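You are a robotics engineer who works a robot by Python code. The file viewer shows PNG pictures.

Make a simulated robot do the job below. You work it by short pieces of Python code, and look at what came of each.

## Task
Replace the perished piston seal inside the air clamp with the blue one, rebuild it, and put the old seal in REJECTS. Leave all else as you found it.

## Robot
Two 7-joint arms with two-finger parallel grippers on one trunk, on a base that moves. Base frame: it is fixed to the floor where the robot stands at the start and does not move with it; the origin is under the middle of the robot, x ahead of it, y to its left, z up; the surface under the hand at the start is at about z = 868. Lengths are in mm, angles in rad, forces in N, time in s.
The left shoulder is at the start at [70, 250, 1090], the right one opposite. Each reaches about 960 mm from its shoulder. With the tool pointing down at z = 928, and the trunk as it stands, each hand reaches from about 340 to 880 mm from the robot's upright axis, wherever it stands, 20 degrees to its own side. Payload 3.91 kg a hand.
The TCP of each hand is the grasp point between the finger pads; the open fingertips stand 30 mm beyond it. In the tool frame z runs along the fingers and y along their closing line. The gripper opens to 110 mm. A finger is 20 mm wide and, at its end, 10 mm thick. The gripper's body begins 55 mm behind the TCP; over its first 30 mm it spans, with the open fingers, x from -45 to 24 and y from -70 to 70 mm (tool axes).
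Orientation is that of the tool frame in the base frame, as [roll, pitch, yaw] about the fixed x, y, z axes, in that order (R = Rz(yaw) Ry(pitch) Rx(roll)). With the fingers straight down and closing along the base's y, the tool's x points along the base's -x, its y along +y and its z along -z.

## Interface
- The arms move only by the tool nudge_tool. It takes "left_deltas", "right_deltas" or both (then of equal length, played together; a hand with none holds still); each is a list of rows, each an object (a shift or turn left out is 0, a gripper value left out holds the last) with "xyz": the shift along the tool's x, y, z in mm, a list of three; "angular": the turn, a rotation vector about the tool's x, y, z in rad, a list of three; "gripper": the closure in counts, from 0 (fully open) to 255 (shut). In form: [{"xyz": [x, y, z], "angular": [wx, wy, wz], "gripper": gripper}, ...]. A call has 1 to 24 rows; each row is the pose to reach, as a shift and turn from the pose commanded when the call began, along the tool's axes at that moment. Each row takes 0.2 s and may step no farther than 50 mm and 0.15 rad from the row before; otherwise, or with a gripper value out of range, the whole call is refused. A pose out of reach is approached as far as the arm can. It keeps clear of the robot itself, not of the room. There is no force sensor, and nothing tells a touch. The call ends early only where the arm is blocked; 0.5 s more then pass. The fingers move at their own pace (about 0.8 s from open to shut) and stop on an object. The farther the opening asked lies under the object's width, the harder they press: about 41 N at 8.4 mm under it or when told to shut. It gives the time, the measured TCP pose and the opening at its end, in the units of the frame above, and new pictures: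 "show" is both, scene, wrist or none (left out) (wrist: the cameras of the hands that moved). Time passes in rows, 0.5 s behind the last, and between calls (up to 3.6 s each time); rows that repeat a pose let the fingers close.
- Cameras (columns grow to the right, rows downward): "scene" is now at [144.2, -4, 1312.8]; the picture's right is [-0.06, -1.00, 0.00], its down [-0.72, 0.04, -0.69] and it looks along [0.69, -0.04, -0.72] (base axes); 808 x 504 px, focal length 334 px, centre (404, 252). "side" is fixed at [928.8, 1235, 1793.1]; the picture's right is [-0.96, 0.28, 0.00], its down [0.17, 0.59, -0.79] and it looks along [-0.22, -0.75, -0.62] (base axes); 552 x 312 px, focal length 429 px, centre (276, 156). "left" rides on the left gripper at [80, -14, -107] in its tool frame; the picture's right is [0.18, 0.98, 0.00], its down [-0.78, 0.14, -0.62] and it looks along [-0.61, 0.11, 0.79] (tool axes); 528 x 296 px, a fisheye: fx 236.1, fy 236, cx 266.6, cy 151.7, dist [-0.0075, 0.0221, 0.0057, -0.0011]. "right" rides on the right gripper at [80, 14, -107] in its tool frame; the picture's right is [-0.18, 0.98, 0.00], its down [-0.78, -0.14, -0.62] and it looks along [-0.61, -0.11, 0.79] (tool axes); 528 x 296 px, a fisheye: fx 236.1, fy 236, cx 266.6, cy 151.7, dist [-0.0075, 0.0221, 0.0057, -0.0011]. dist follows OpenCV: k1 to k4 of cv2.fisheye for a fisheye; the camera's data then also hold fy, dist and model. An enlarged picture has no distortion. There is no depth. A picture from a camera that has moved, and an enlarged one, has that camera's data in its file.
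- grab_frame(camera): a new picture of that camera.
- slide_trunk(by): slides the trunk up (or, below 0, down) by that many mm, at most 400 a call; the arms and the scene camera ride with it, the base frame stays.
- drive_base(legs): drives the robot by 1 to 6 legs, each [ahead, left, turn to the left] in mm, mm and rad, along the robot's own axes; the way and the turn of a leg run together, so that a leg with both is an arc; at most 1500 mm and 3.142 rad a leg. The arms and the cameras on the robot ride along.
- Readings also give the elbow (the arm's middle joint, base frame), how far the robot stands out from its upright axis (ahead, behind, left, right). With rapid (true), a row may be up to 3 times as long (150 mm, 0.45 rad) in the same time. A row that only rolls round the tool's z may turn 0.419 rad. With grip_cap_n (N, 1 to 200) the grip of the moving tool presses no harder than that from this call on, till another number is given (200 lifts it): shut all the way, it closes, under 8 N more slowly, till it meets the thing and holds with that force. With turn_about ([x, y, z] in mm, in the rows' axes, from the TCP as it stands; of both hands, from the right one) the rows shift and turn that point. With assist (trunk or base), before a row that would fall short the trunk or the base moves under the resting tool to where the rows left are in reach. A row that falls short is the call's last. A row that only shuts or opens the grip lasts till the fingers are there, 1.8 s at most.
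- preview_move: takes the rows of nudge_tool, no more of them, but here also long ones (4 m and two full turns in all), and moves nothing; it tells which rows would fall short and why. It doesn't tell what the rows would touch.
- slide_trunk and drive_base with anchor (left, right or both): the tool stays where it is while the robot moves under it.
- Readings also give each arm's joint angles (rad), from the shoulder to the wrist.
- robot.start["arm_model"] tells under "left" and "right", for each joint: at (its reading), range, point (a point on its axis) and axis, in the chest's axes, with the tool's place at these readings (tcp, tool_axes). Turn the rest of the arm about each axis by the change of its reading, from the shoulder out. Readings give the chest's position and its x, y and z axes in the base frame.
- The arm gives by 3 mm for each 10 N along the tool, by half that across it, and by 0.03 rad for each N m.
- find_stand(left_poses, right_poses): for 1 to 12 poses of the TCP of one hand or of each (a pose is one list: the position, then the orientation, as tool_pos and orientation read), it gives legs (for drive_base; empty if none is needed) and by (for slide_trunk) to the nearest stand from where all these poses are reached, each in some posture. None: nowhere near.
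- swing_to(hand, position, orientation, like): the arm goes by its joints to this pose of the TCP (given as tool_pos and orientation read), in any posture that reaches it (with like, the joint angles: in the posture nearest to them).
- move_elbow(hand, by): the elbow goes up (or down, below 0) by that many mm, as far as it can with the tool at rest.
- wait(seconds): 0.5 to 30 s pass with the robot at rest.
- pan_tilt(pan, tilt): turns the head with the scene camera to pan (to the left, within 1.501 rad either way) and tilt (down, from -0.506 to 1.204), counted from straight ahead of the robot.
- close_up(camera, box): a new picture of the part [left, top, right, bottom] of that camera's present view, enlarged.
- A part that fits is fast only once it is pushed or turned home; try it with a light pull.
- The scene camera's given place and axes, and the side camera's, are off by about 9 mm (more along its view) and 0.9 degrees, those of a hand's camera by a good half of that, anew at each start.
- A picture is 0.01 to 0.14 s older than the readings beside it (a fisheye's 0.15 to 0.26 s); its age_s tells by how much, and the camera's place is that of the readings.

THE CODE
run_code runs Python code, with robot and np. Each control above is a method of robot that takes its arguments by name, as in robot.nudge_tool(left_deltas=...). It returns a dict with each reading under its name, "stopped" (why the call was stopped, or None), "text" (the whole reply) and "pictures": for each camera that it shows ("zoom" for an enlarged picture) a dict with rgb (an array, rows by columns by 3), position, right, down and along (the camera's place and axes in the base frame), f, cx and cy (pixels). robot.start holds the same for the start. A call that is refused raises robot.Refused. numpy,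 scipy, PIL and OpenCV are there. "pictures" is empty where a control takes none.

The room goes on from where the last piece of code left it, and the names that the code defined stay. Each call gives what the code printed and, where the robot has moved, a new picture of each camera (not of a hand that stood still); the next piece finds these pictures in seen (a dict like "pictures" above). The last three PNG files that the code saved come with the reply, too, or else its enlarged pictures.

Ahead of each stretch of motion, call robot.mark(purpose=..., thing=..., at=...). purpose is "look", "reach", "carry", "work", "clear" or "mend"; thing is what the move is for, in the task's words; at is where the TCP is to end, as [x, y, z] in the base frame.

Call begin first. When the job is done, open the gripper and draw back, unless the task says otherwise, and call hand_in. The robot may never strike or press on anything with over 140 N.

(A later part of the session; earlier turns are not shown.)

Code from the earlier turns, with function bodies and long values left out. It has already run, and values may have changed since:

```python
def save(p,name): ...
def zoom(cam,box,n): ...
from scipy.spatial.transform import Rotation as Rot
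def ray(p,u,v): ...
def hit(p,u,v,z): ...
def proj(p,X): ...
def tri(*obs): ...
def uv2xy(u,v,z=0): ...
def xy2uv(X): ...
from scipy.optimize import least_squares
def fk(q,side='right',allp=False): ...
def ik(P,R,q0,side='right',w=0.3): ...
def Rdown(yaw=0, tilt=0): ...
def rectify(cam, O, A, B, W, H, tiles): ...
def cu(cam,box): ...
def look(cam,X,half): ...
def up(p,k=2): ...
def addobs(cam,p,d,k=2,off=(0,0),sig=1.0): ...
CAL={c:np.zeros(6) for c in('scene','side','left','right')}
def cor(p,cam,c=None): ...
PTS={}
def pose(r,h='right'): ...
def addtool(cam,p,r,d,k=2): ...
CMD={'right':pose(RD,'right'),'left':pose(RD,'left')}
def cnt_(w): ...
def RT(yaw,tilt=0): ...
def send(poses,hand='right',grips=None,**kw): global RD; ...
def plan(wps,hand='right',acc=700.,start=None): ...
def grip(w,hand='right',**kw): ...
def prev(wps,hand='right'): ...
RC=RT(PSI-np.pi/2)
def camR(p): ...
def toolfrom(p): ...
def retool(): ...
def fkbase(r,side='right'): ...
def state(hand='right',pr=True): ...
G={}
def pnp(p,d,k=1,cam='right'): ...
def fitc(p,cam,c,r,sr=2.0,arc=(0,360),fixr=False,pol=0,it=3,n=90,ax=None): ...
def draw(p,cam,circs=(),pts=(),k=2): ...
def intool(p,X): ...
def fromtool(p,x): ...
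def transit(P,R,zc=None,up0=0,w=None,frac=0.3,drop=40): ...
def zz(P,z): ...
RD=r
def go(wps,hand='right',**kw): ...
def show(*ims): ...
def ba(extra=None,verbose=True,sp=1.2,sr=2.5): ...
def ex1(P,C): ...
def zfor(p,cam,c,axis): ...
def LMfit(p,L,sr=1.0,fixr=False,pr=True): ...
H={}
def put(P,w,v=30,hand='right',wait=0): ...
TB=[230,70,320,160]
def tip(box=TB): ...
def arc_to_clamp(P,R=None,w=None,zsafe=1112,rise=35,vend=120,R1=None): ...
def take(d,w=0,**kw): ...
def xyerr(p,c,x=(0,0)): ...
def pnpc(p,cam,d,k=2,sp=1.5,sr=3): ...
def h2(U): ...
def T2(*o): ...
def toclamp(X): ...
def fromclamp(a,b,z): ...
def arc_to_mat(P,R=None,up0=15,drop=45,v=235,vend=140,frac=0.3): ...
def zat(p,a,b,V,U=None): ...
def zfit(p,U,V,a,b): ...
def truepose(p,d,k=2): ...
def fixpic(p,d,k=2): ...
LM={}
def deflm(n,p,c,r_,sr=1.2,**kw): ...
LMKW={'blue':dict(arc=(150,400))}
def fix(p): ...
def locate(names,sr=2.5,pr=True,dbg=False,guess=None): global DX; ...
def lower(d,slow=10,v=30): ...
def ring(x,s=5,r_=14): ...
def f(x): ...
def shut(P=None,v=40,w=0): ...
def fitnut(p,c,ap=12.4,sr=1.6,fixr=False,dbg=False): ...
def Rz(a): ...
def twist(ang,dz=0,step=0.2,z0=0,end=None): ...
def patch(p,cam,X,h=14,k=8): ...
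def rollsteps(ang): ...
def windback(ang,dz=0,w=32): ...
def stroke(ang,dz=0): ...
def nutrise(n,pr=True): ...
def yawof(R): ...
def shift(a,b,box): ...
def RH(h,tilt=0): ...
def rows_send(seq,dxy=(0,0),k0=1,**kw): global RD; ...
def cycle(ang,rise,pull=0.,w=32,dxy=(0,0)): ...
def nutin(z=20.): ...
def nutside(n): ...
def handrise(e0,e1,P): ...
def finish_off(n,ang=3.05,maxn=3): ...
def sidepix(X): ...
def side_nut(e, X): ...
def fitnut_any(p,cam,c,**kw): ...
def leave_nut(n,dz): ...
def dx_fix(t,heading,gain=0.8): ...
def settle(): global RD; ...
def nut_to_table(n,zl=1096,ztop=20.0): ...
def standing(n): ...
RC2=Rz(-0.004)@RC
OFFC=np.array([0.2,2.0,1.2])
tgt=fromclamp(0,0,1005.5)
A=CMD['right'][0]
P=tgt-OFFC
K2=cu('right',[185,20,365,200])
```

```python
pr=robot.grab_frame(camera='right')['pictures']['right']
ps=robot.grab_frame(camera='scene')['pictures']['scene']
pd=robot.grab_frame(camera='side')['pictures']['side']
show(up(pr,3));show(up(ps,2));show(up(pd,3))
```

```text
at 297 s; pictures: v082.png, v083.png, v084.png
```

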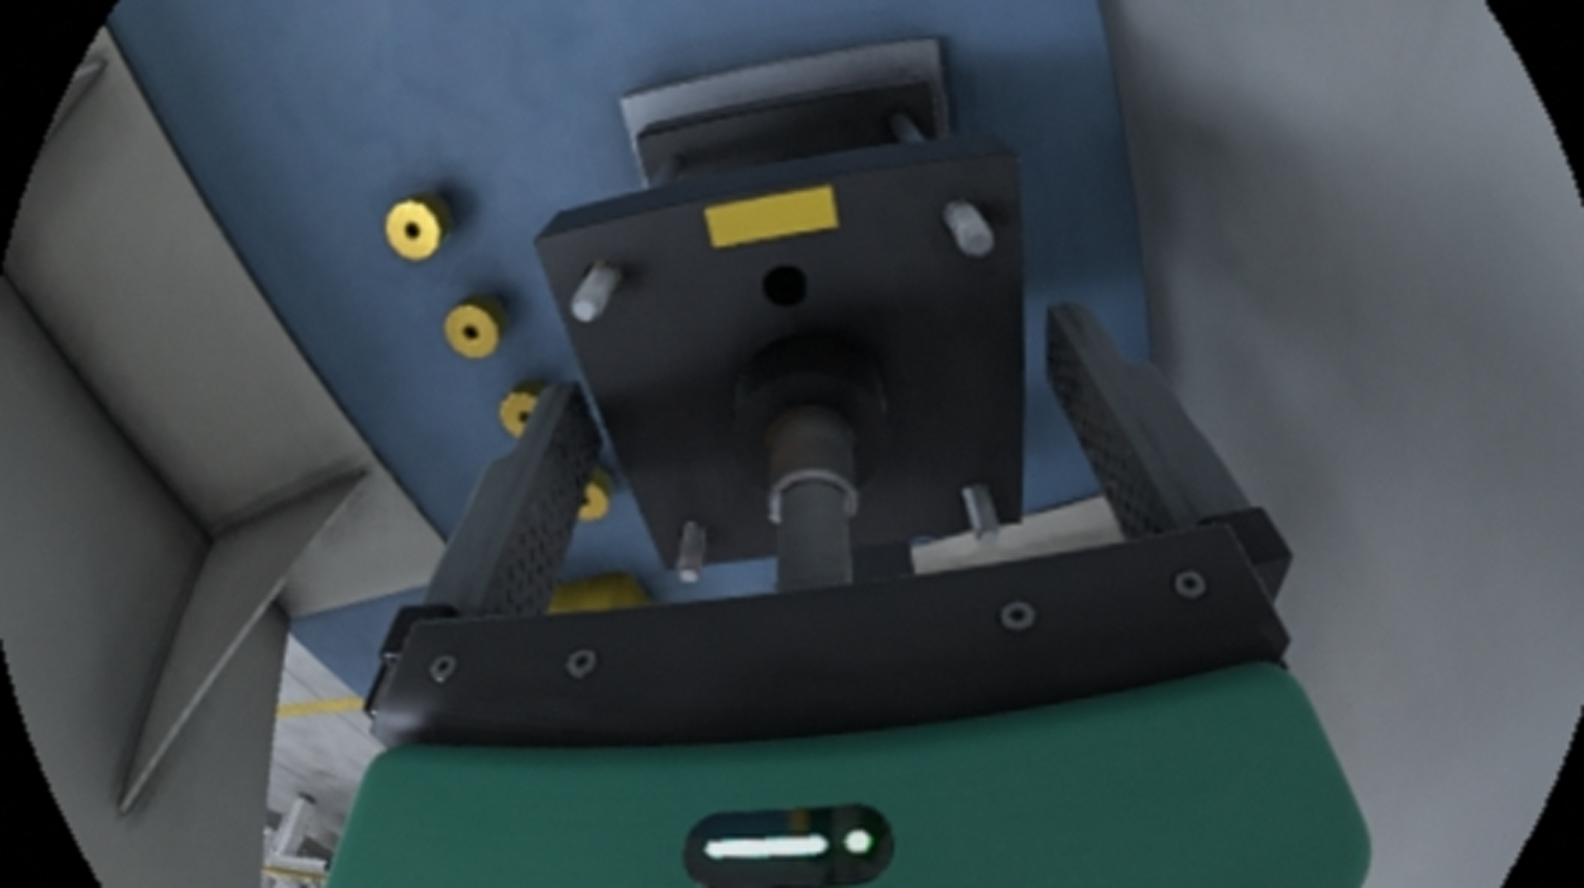

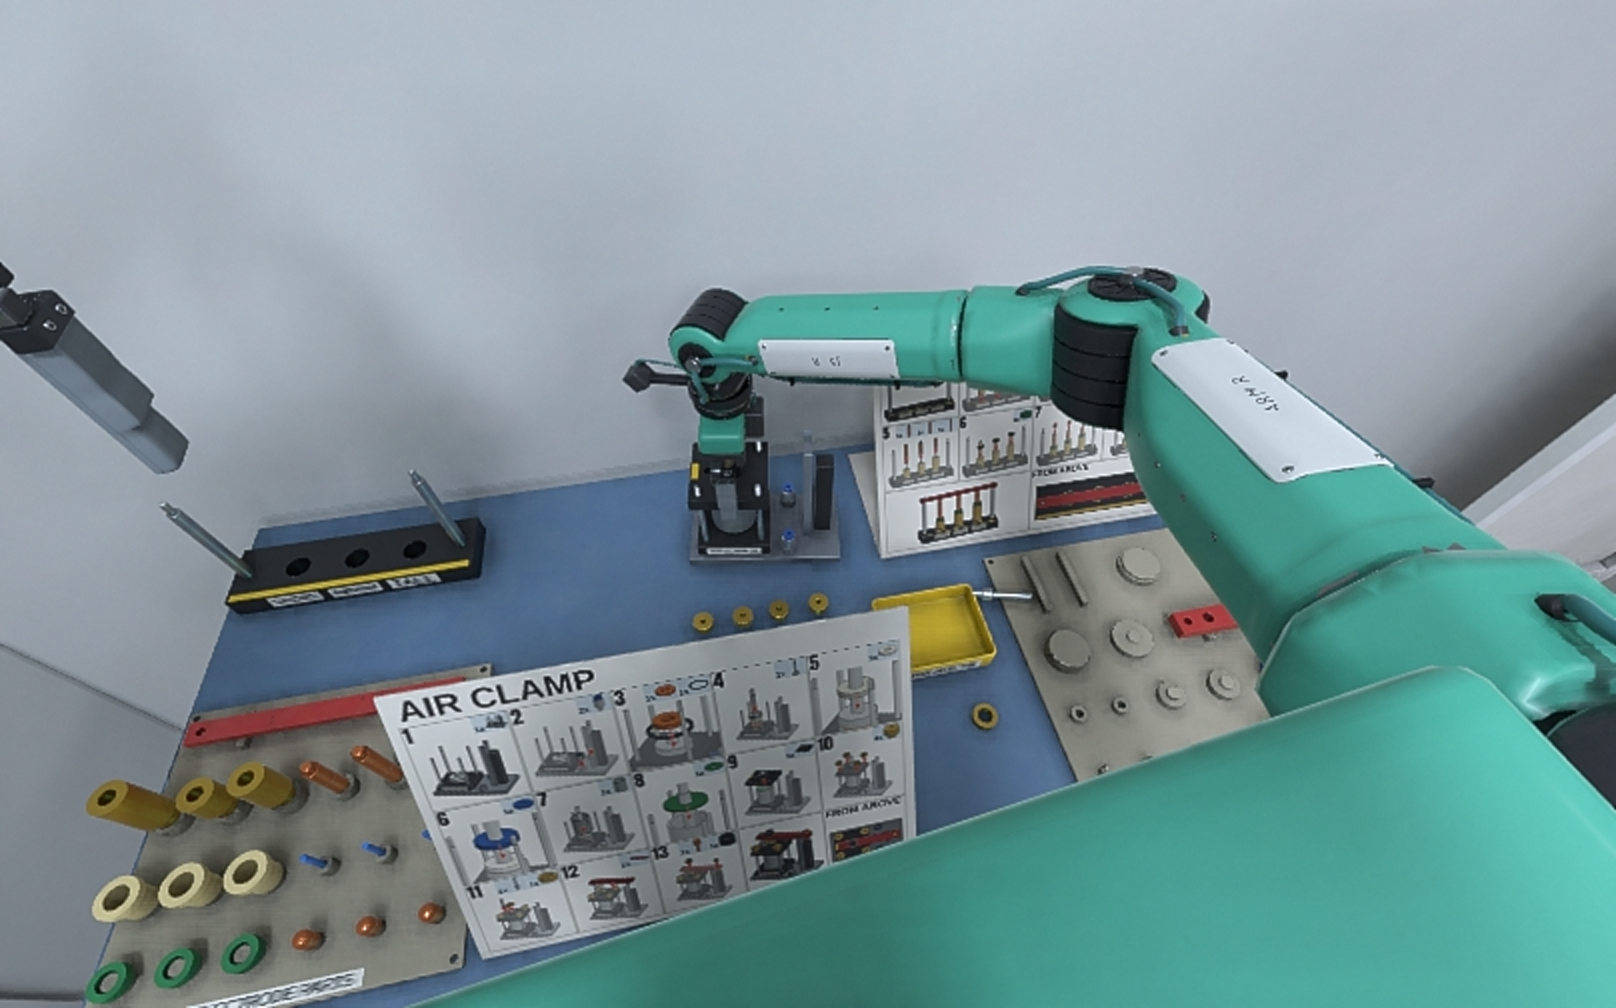

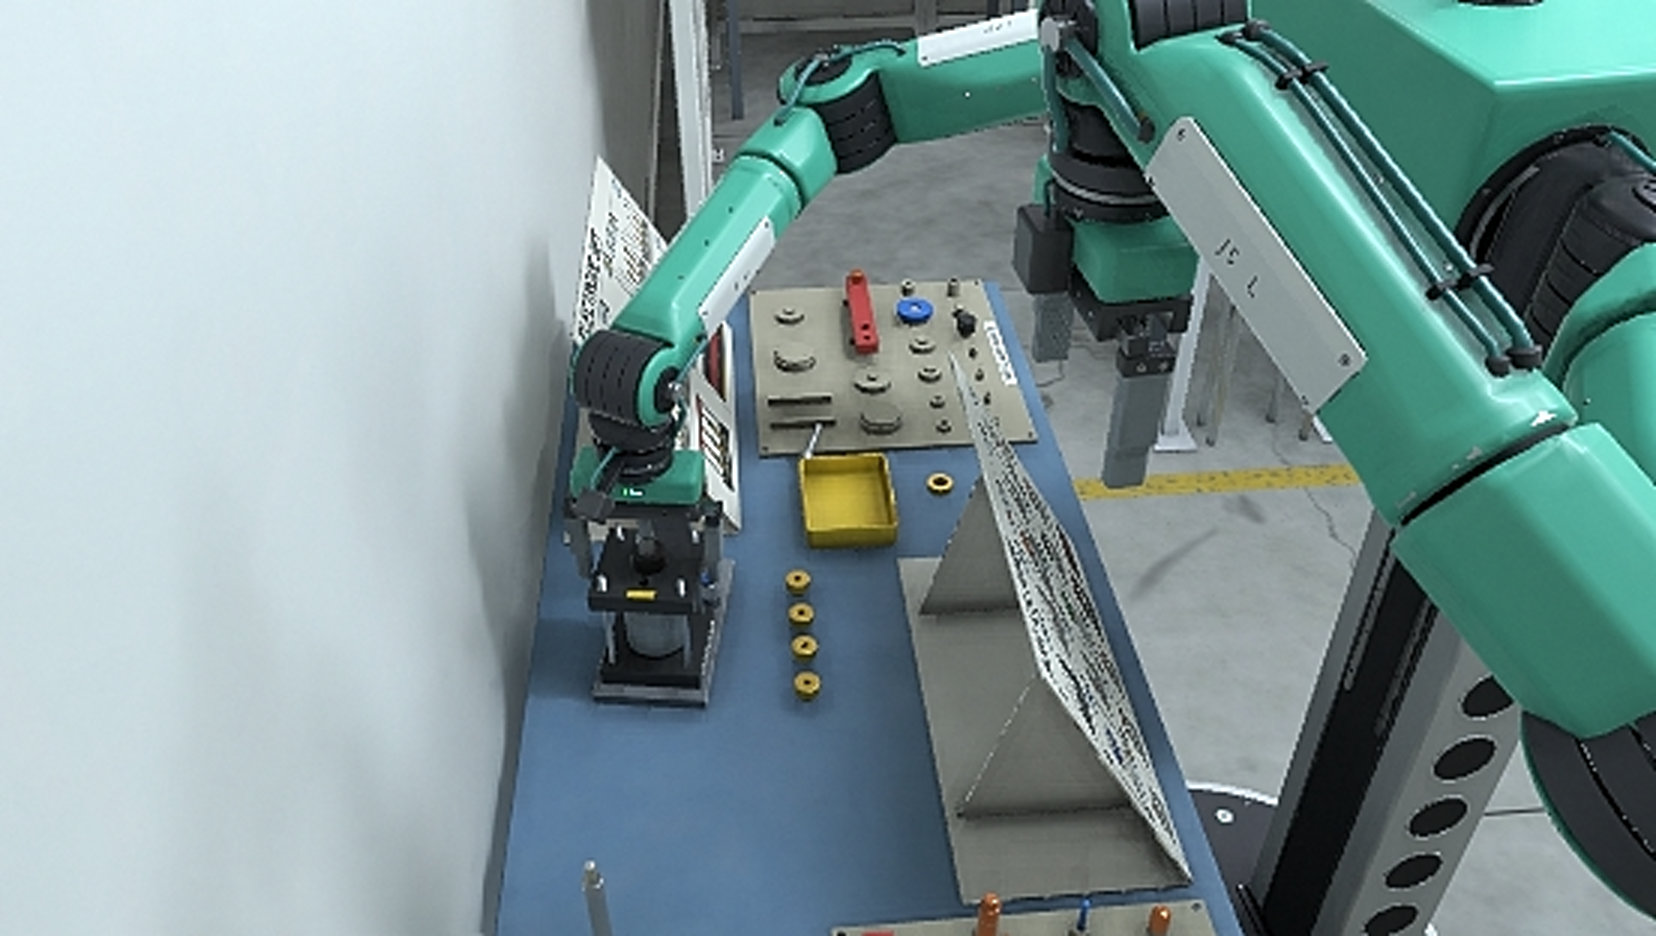

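```python
b1=cu('scene',[300,320,460,420]);b2=cu('scene',[205,380,365,480]);
show(up(b1,2));show(up(b2,2))
for n,(a,b) in dict(FL=(-36,36),BL=(36,36),FR=(-36,-36),BR=(36,-36)).items(): PTS['tip'+n]=fromclamp(a,b,1003.1)
PTS['gph']=LM['gph'][0]
try:
    print(K2['f'],K2['rgb'].shape)
    P,R=truepose(K2,dict(tipFL=(101,540),tipBL=(788,418),tipFR=(287,993),tipBR=(792,929),tFL=(0,400),tBL=(870,240),gph=(451,504)))
    print(toclamp(P), yawof(R))
except Exception as e: print(e)
P,R=locate(['gph']);print(toclamp(P))
k=cu('right',[170,20,370,220]);show(draw(fix(k),'right',[LM['gph'],(fromclamp(0,0,1005.8),16)],[PTS[n] for n in ['tipFL','tipBL','tipFR','tipBR','tFL','tBL','tbFL']],k=3))
```

```text
584.1 (528, 528, 3)
   true [ 839.86  334.76 1007.99] true-cmd [0.24 0.44 3.69] rot [ 3.2 -0.6  6.4] rms 1.06
[   0.6    -1.45 1007.99] 1.2061929548940085
   true [ 839.3   333.65 1005.1 ] true-cmd [-0.32 -0.68  0.8 ] rot [0.9 1.  5.7] {'gph': 0.93} res [0.   0.02]
[   0.47   -2.69 1005.1 ]
at 297 s; pictures: v085.png, v086.png, v087.png
```

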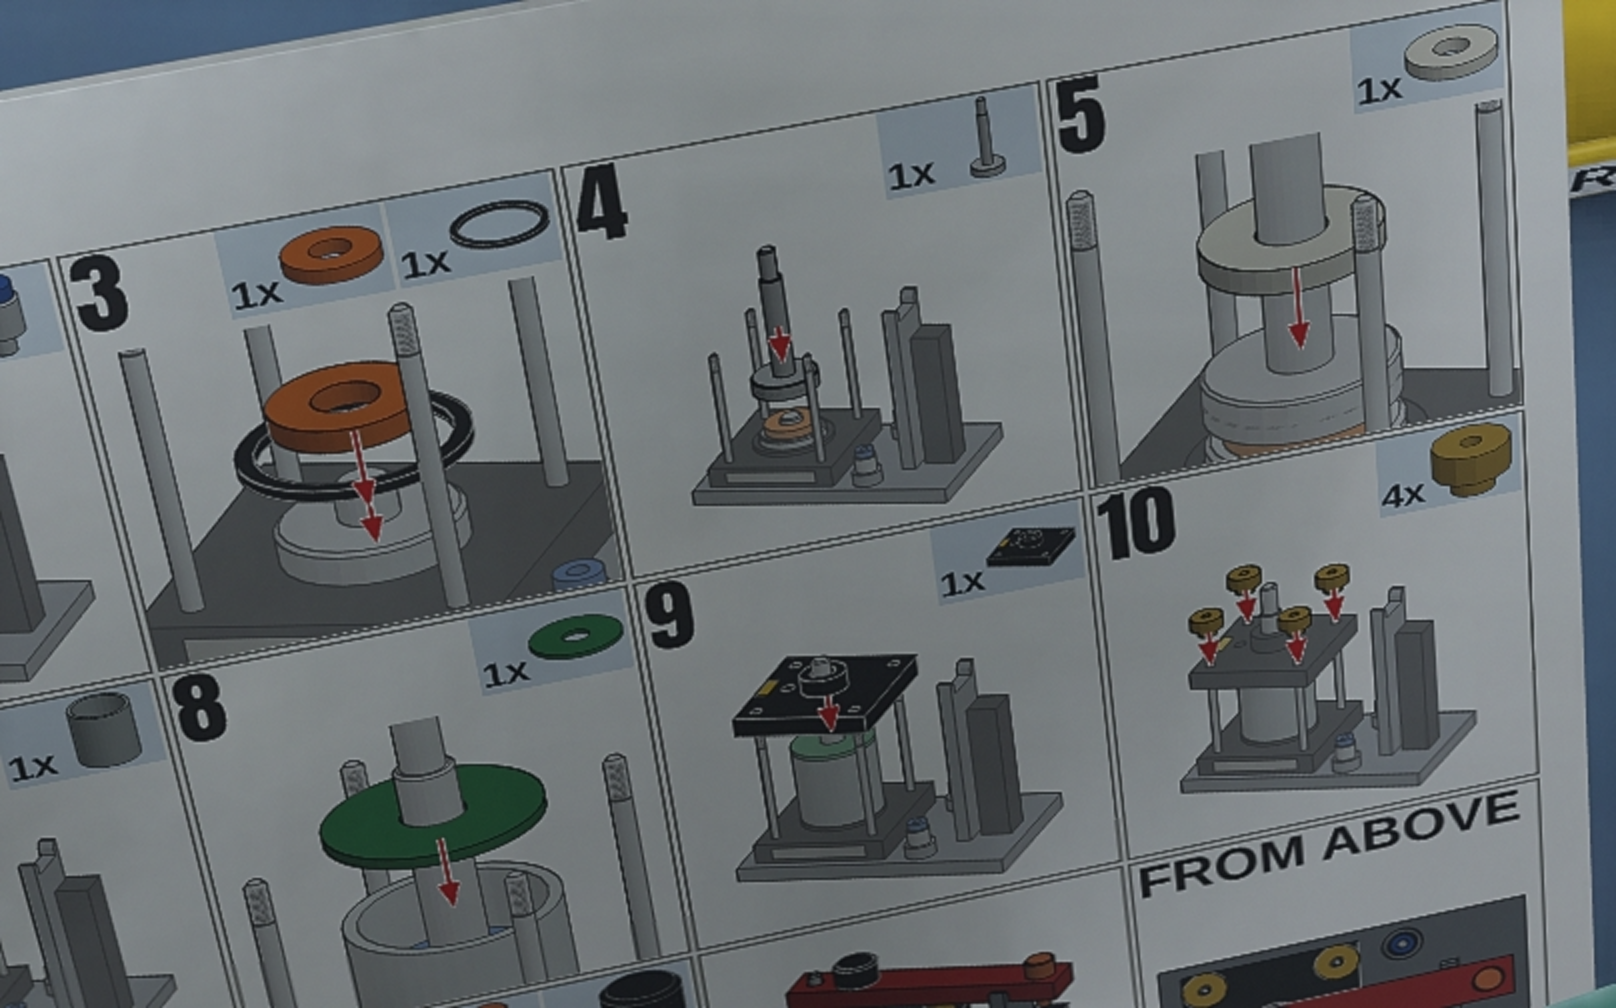

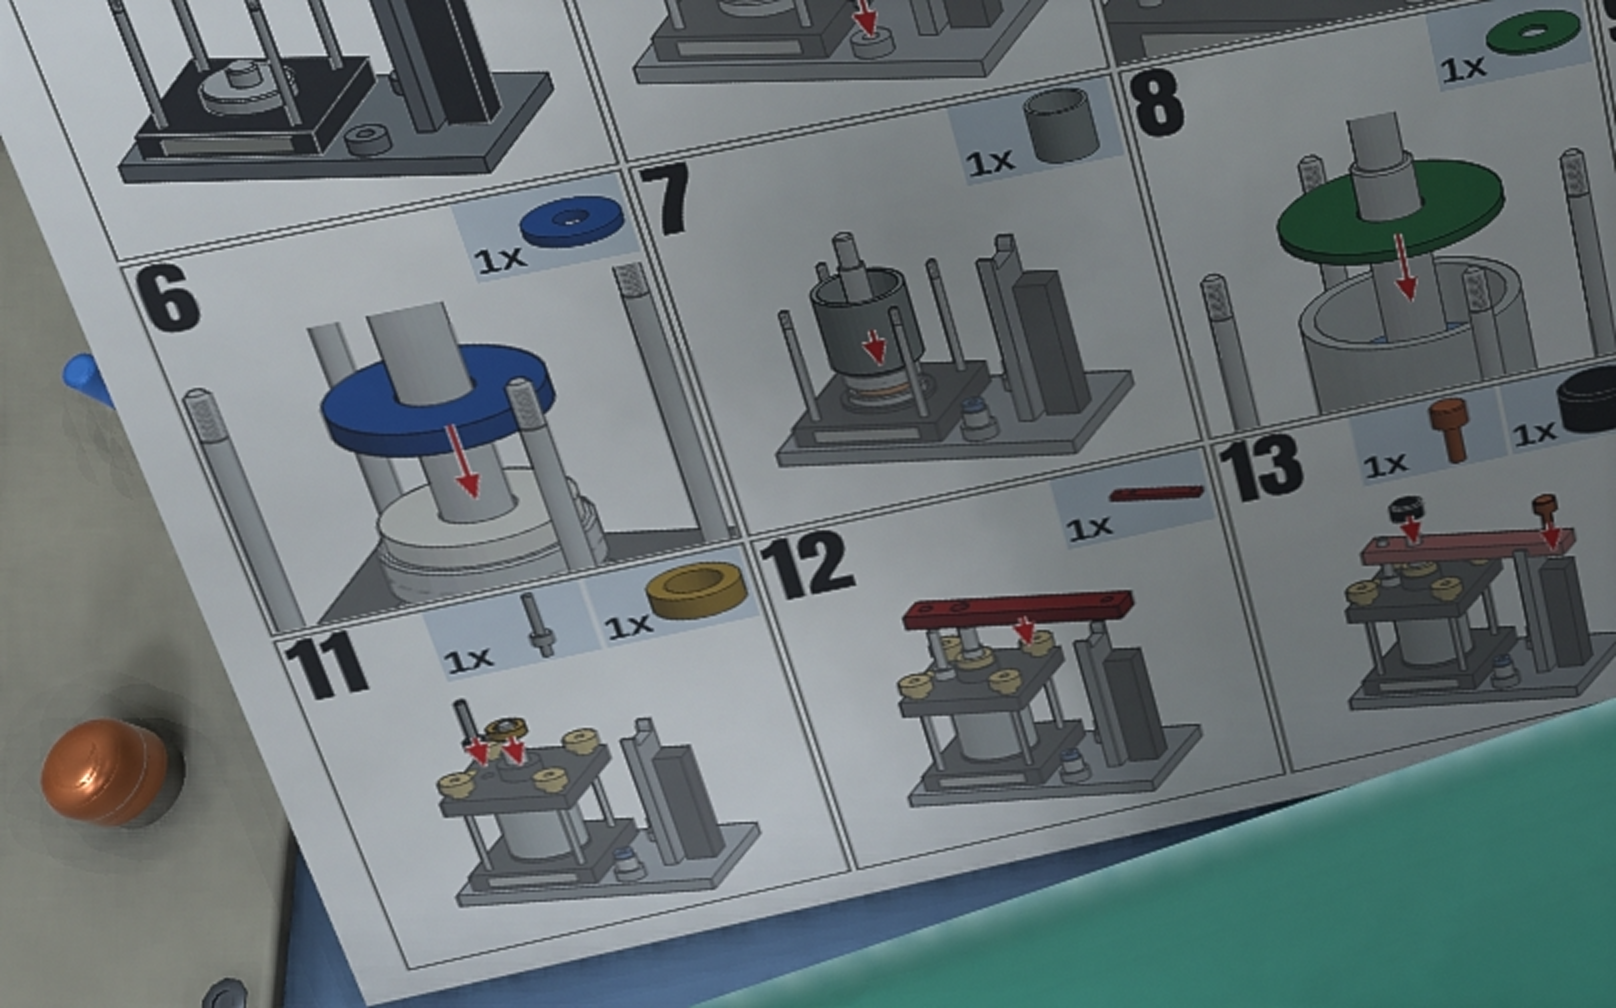

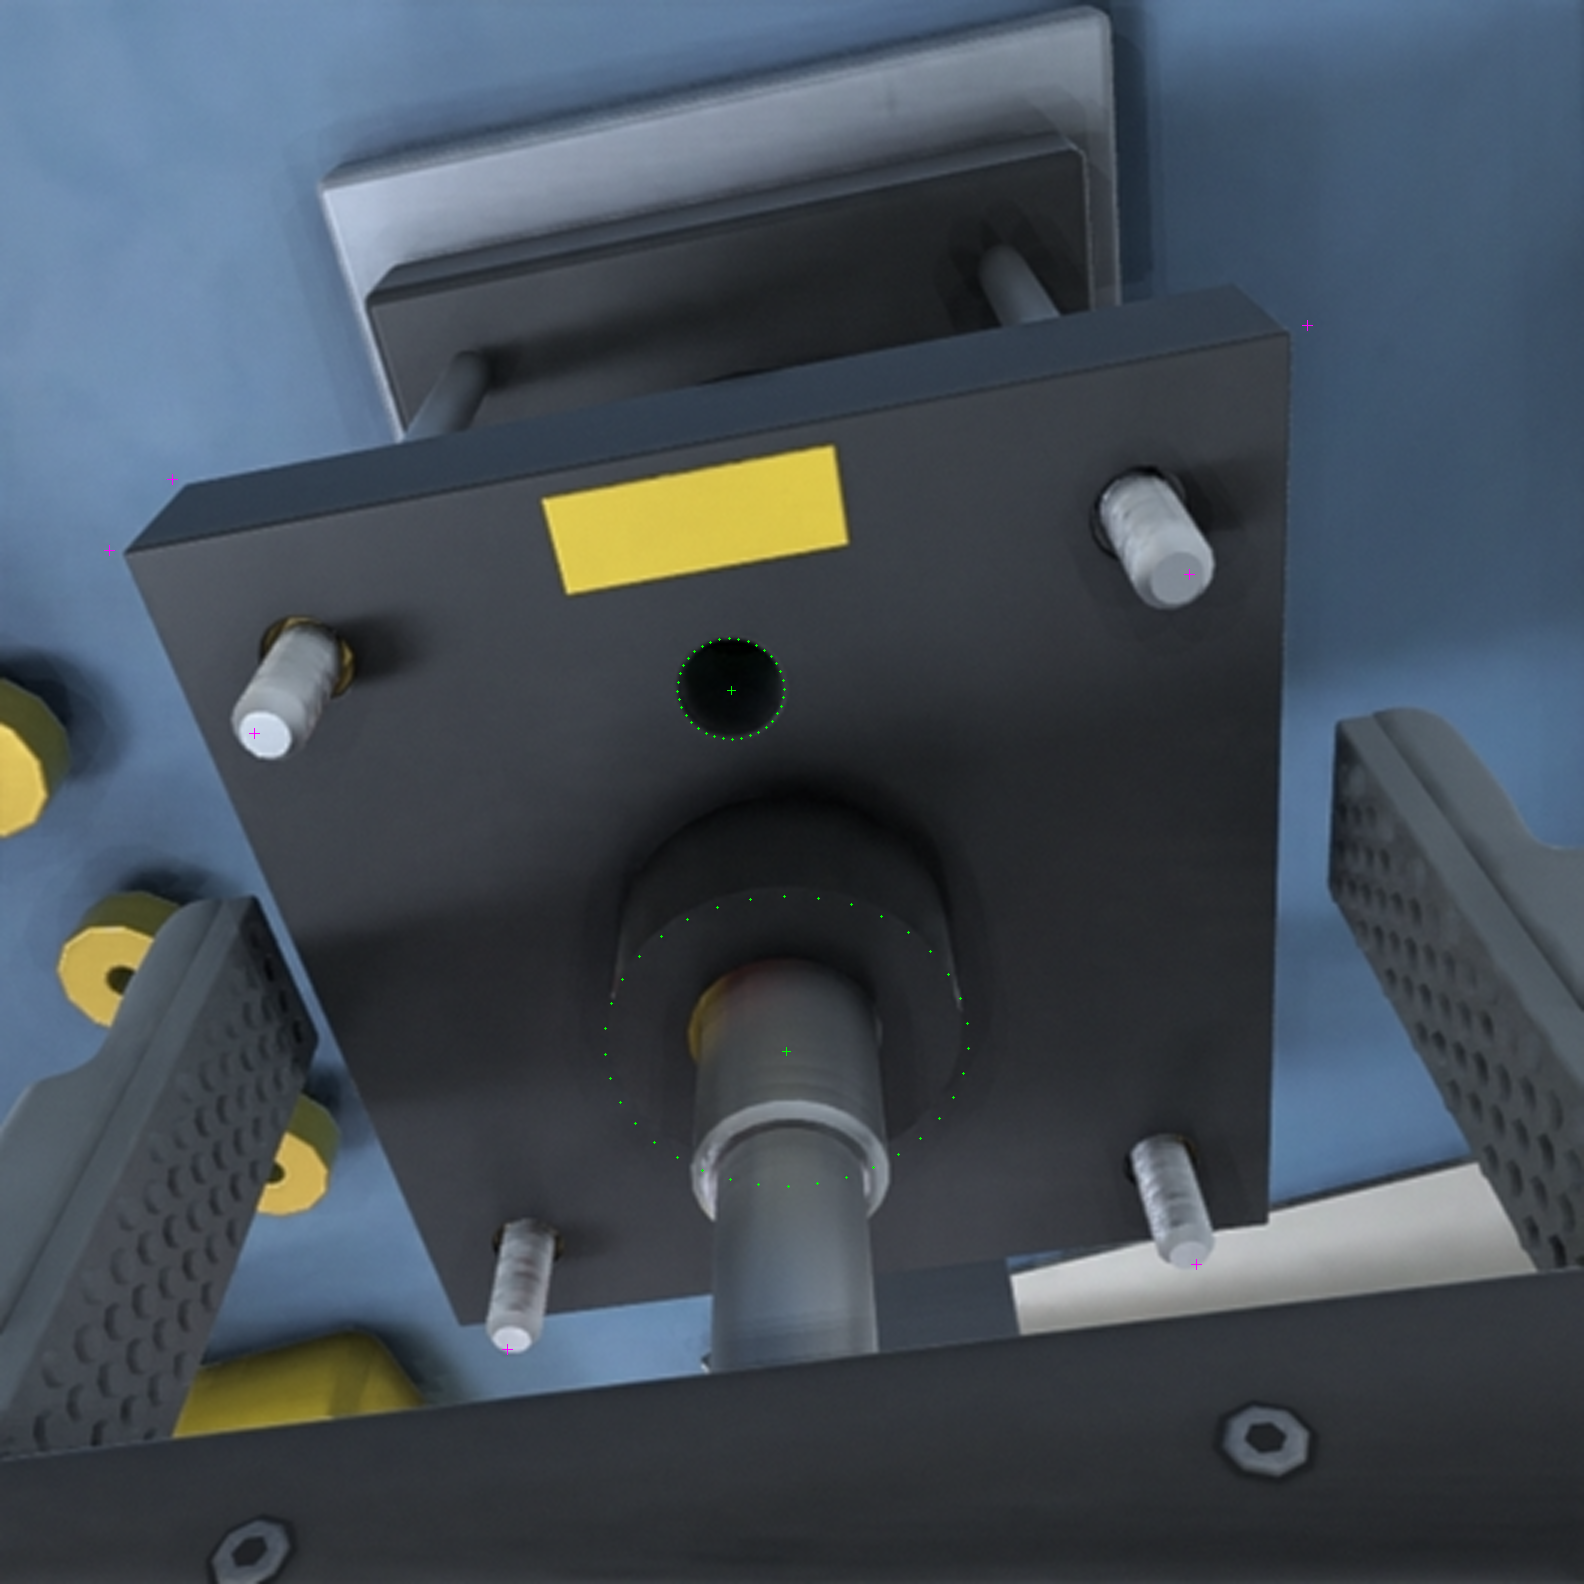

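```python
K3=k
for n,(a,b) in dict(FL=(-48,48),BL=(48,48),FR=(-48,-48),BR=(48,-48)).items(): PTS['c'+n]=fromclamp(a,b,989.1);PTS['cb'+n]=fromclamp(a,b,971.7)
D3=dict(tipFL=(265,735),tipBL=(1176,578),tipFR=(511,1339),tipBR=(1188,1253),cFL=(124,552),cBL=(1290,334),cFR=(460,1325),cBR=(1268,1222),cbFL=(187,484),cbBL=(1233,284),gph=(731,689),bFL=(322,185))
def tp2(p,d,k=3,sp=4,sr=6,pr=True):
    X=np.array([PTS[n] for n in d]);uv=(np.array(list(d.values()),float)+.5)/k-.5
    def f(x): return np.r_[((proj(cor(p,'right',CAL['right']+x),X)-uv)/0.6).ravel(),x[:3]/sp,x[3:]/sr]
    s=least_squares(f,np.zeros(6));q=cor(cor(p,'right',CAL['right']+s.x),'right',-CAL['right']);P,R=toolfrom(q)
    if pr:
        print('true',P.round(2),toclamp(P).round(2),'true-cmd',(P-CMD['right'][0]).round(2),'rot',(Rot.from_matrix(R@CMD['right'][1].T).as_rotvec()*1000).round(1),'rms',(0.6*np.sqrt((s.fun[:-6]**2).mean())).round(2))
        print({n:(0.6*s.fun[2*i:2*i+2]).round(1).tolist() for i,n in enumerate(d)})
    return q
q=tp2(K3,D3)
q2=tp2(K3,D3,sp=1.5,sr=2.5)
# finger tips in the tool frame
for U,V in [(252,897),(318,1040),(1335,722),(1329,885)]:
    qq=cor(K3,'right');P,R=toolfrom(K3);o,d=ray(qq,(U+.5)/3-.5,(V+.5)/3-.5);o=R.T@(o-P);d=R.T@d
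    s=np.sign(d[1]);print('on y=55',(o+d*(55*s-o[1])/d[1]).round(1),'on z=30',(o+d*(30-o[2])/d[2]).round(1))
for n in ['cFL','cBL','cFR','cBR']:
    print(n,toclamp(hit(cor(q2,'right'),*((np.array(D3[n])+.5)/3-.5),989.1)).round(2))
```

```text
true [ 840.29  335.   1008.64] [   0.91   -1.07 1008.64] true-cmd [0.66 0.68 4.34] rot [2.1 4.3 3.3] rms 0.78
{'tipFL': [1.0, -0.7], 'tipBL': [-0.9, 0.1], 'tipFR': [0.8, -1.7], 'tipBR': [-0.6, -0.5], 'cFL': [-0.6, 0.1], 'cBL': [0.5, -0.1], 'cFR': [-0.0, 0.2], 'cBR': [0.2, 1.2], 'cbFL': [-1.1, 0.6], 'cbBL': [1.7, 0.1], 'gph': [-0.3, 0.4], 'bFL': [-0.7, 0.8]}
true [ 840.26  335.01 1008.63] [   0.88   -1.07 1008.63] true-cmd [0.64 0.68 4.33] rot [1.7 3.2 3.9] rms 0.78
{'tipFL': [1.1, -0.7], 'tipBL': [-0.8, 0.1], 'tipFR': [0.7, -1.7], 'tipBR': [-0.6, -0.6], 'cFL': [-0.6, 0.1], 'cBL': [0.6, -0.1], 'cFR': [-0.1, 0.3], 'cBR': [0.1, 1.2], 'cbFL': [-1.2, 0.6], 'cbBL': [1.7, 0.1], 'gph': [-0.3, 0.4], 'bFL': [-1.0, 0.8]}
on y=55 [ 10.4 -55.   28.4] on z=30 [  9.5 -55.8  30. ]
on y=55 [ -8.9 -55.   28.9] on z=30 [ -9.6 -55.5  30. ]
on y=55 [10.  55.  29.4] on z=30 [ 9.7 55.2 30. ]
on y=55 [-8.2 55.  28.7] on z=30 [-9.1 55.4 30. ]
cFL [-47.82  47.99 989.1 ]
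cBL [ 47.88  48.02 989.1 ]
cFR [-47.9  -47.85 989.1 ]
cBR [ 47.97 -47.42 989.1 ]
at 297 s; pictures: none, as the robot has not moved
```

```python
d=fromclamp(-0.5,0.8,0)-fromclamp(0,0,0)+[0,0,-3.0]
r=shut(CMD['right'][0]+d,v=30)
G['plate']=CMD['right']
```

```text
t 298.3 rows 4 meas [ 838.7  337.6 1002.3] m-c [-0.7  2.3  1. ] rot mrad [2. 1. 6.] w 95.9 q [ 1.3   0.33 -1.68  1.22 -1.76  1.3  -0.38]
at 298 s; pictures: scene, right, side
```

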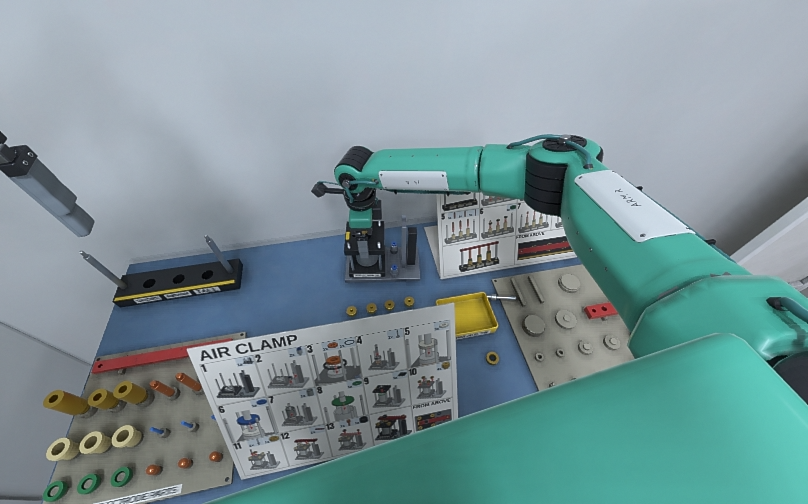

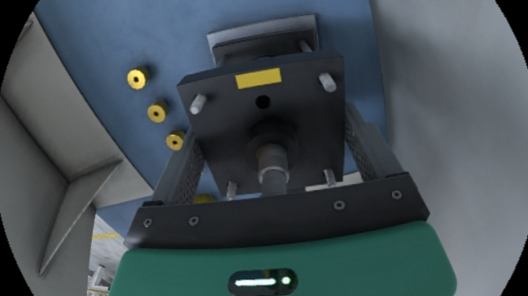

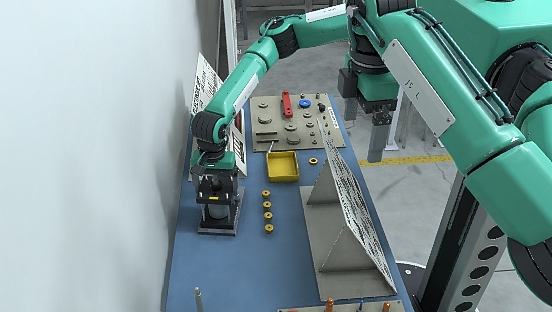

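```python
K4=cu('right',[170,20,370,220]);show(up(K4,3));state();
REF={'plate':K4}
```

```text
cam-tool [ 839.3  336.1 1002.1] cam-c [-0.2  0.9  0.8] rot [2. 1. 5.]
at 298 s; pictures: v088.png
```

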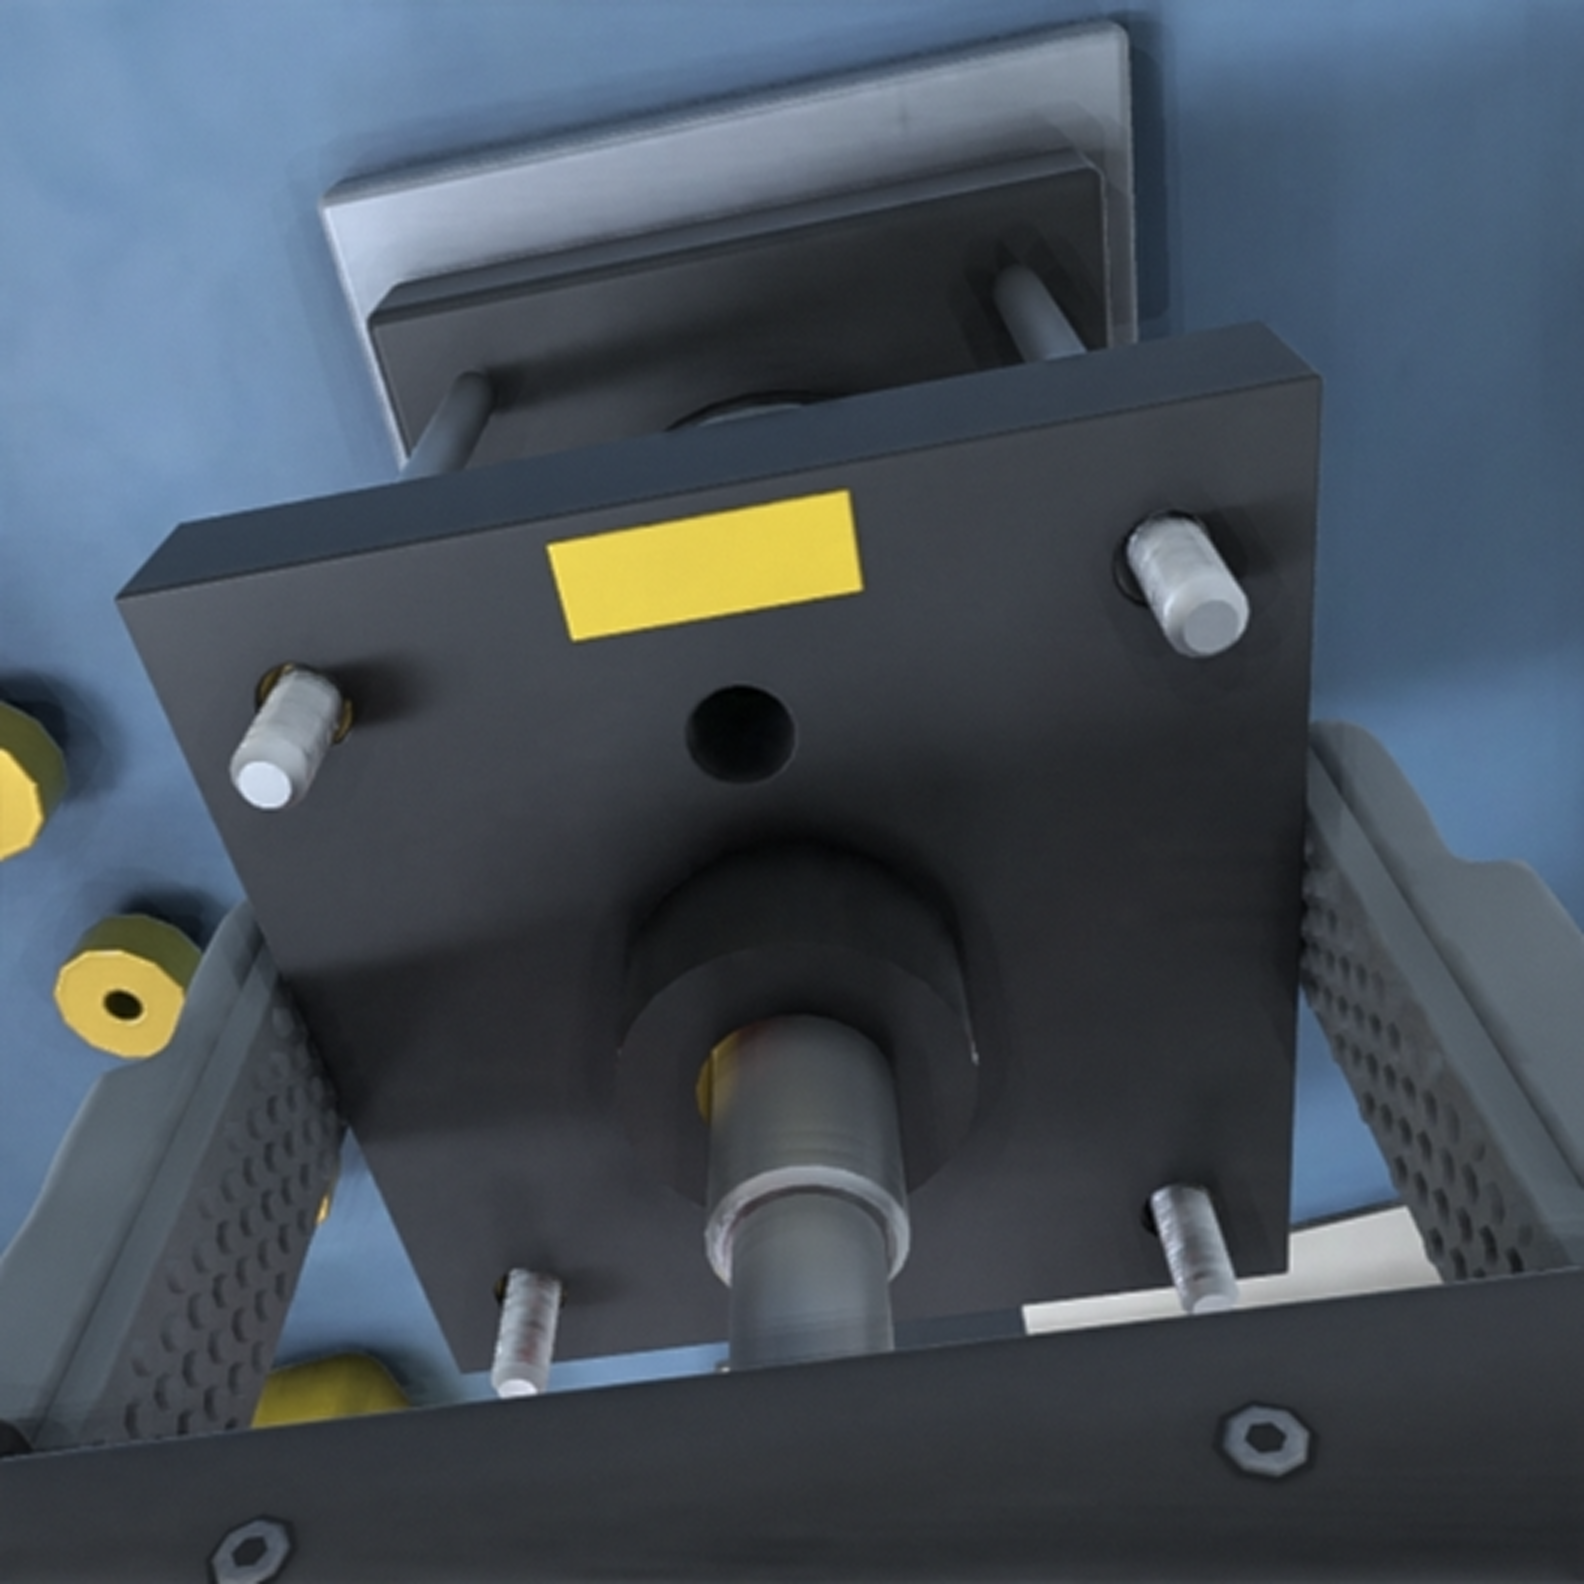

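```python
D4=dict(tipFL=(264,783),tipBL=(1207,626),tipFR=(516,1389),cFL=(116,599),cBL=(1323,378),cFR=(463,1373),cBR=(1287,1272),cbFL=(181,523),cbBL=(1262,321),gph=(741,733),bFL=(321,206))
q4=tp2(K4,D4);REF['plate_q']=q4
PL=uv2xy(625,660,0)
robot.mark(purpose='carry',thing='top plate',at=[float(PL[0]),float(PL[1]),892.])
P0=CMD['right'][0]+fromclamp(0.3,0,0)-fromclamp(0,0,0)
r=go([dict(P=P0+[0,0,10],v=30,b=3),dict(P=P0+[0,0,42],v=55)])
```

```text
true [ 840.1   336.83 1002.6 ] [   0.08    0.57 1002.6 ] true-cmd [0.66 1.58 1.3 ] rot [2.6 1.9 5.1] rms 0.68
{'tipFL': [0.9, 0.3], 'tipBL': [-1.5, 0.8], 'tipFR': [0.3, -0.8], 'cFL': [0.0, -1.1], 'cBL': [0.2, -0.9], 'cFR': [-0.5, -0.1], 'cBR': [0.4, 0.4], 'cbFL': [-0.4, 0.1], 'cbBL': [1.0, -0.2], 'gph': [0.3, 0.9], 'bFL': [-0.8, 0.6]}
t 299.9 rows 6 meas [ 840.   336.4 1043.6] m-c [0.3 1.3 0.3] rot mrad [1. 1. 6.] w 96.1 q [ 1.35  0.35 -1.66  1.28 -1.73  1.35 -0.36]
at 300 s; pictures: scene, right, side
```

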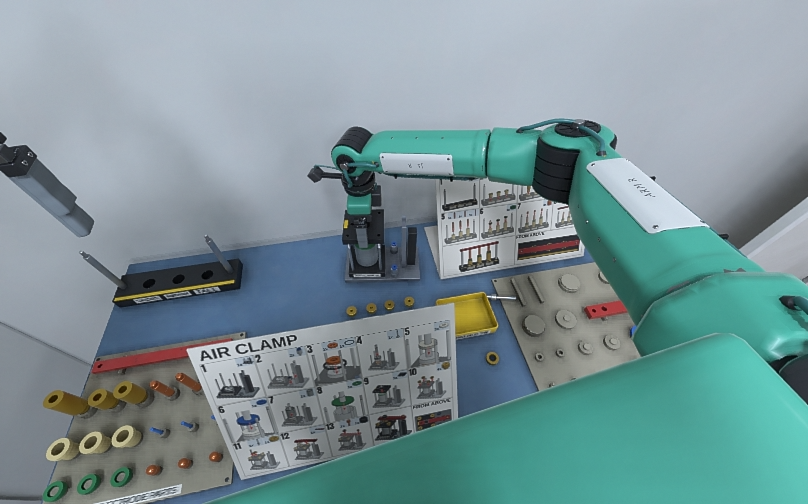

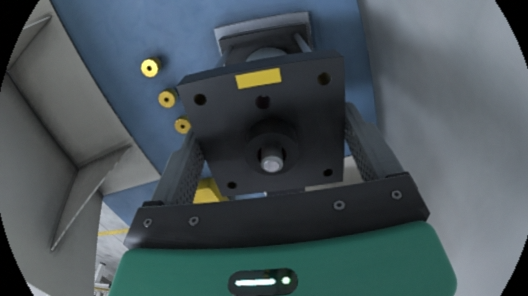

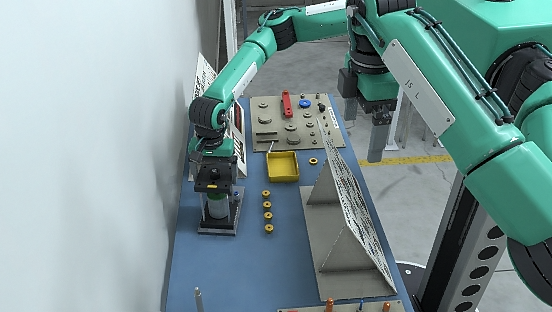

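```python
K5=cu('right',[170,20,370,220]);REF['plate42']=K5;REF['plate42_cmd']=CMD['right'];state()
a=look('side',fromclamp(0,0,960),46);b=look('scene',fromclamp(0,0,960),67)
show(up(K5,2));show(up(a,3));show(up(b,2))
```

```text
cam-tool [ 839.1  335.5 1043.8] cam-c [-0.6  0.3  0.5] rot [2. 1. 7.]
at 300 s; pictures: v089.png, v090.png, v091.png
```

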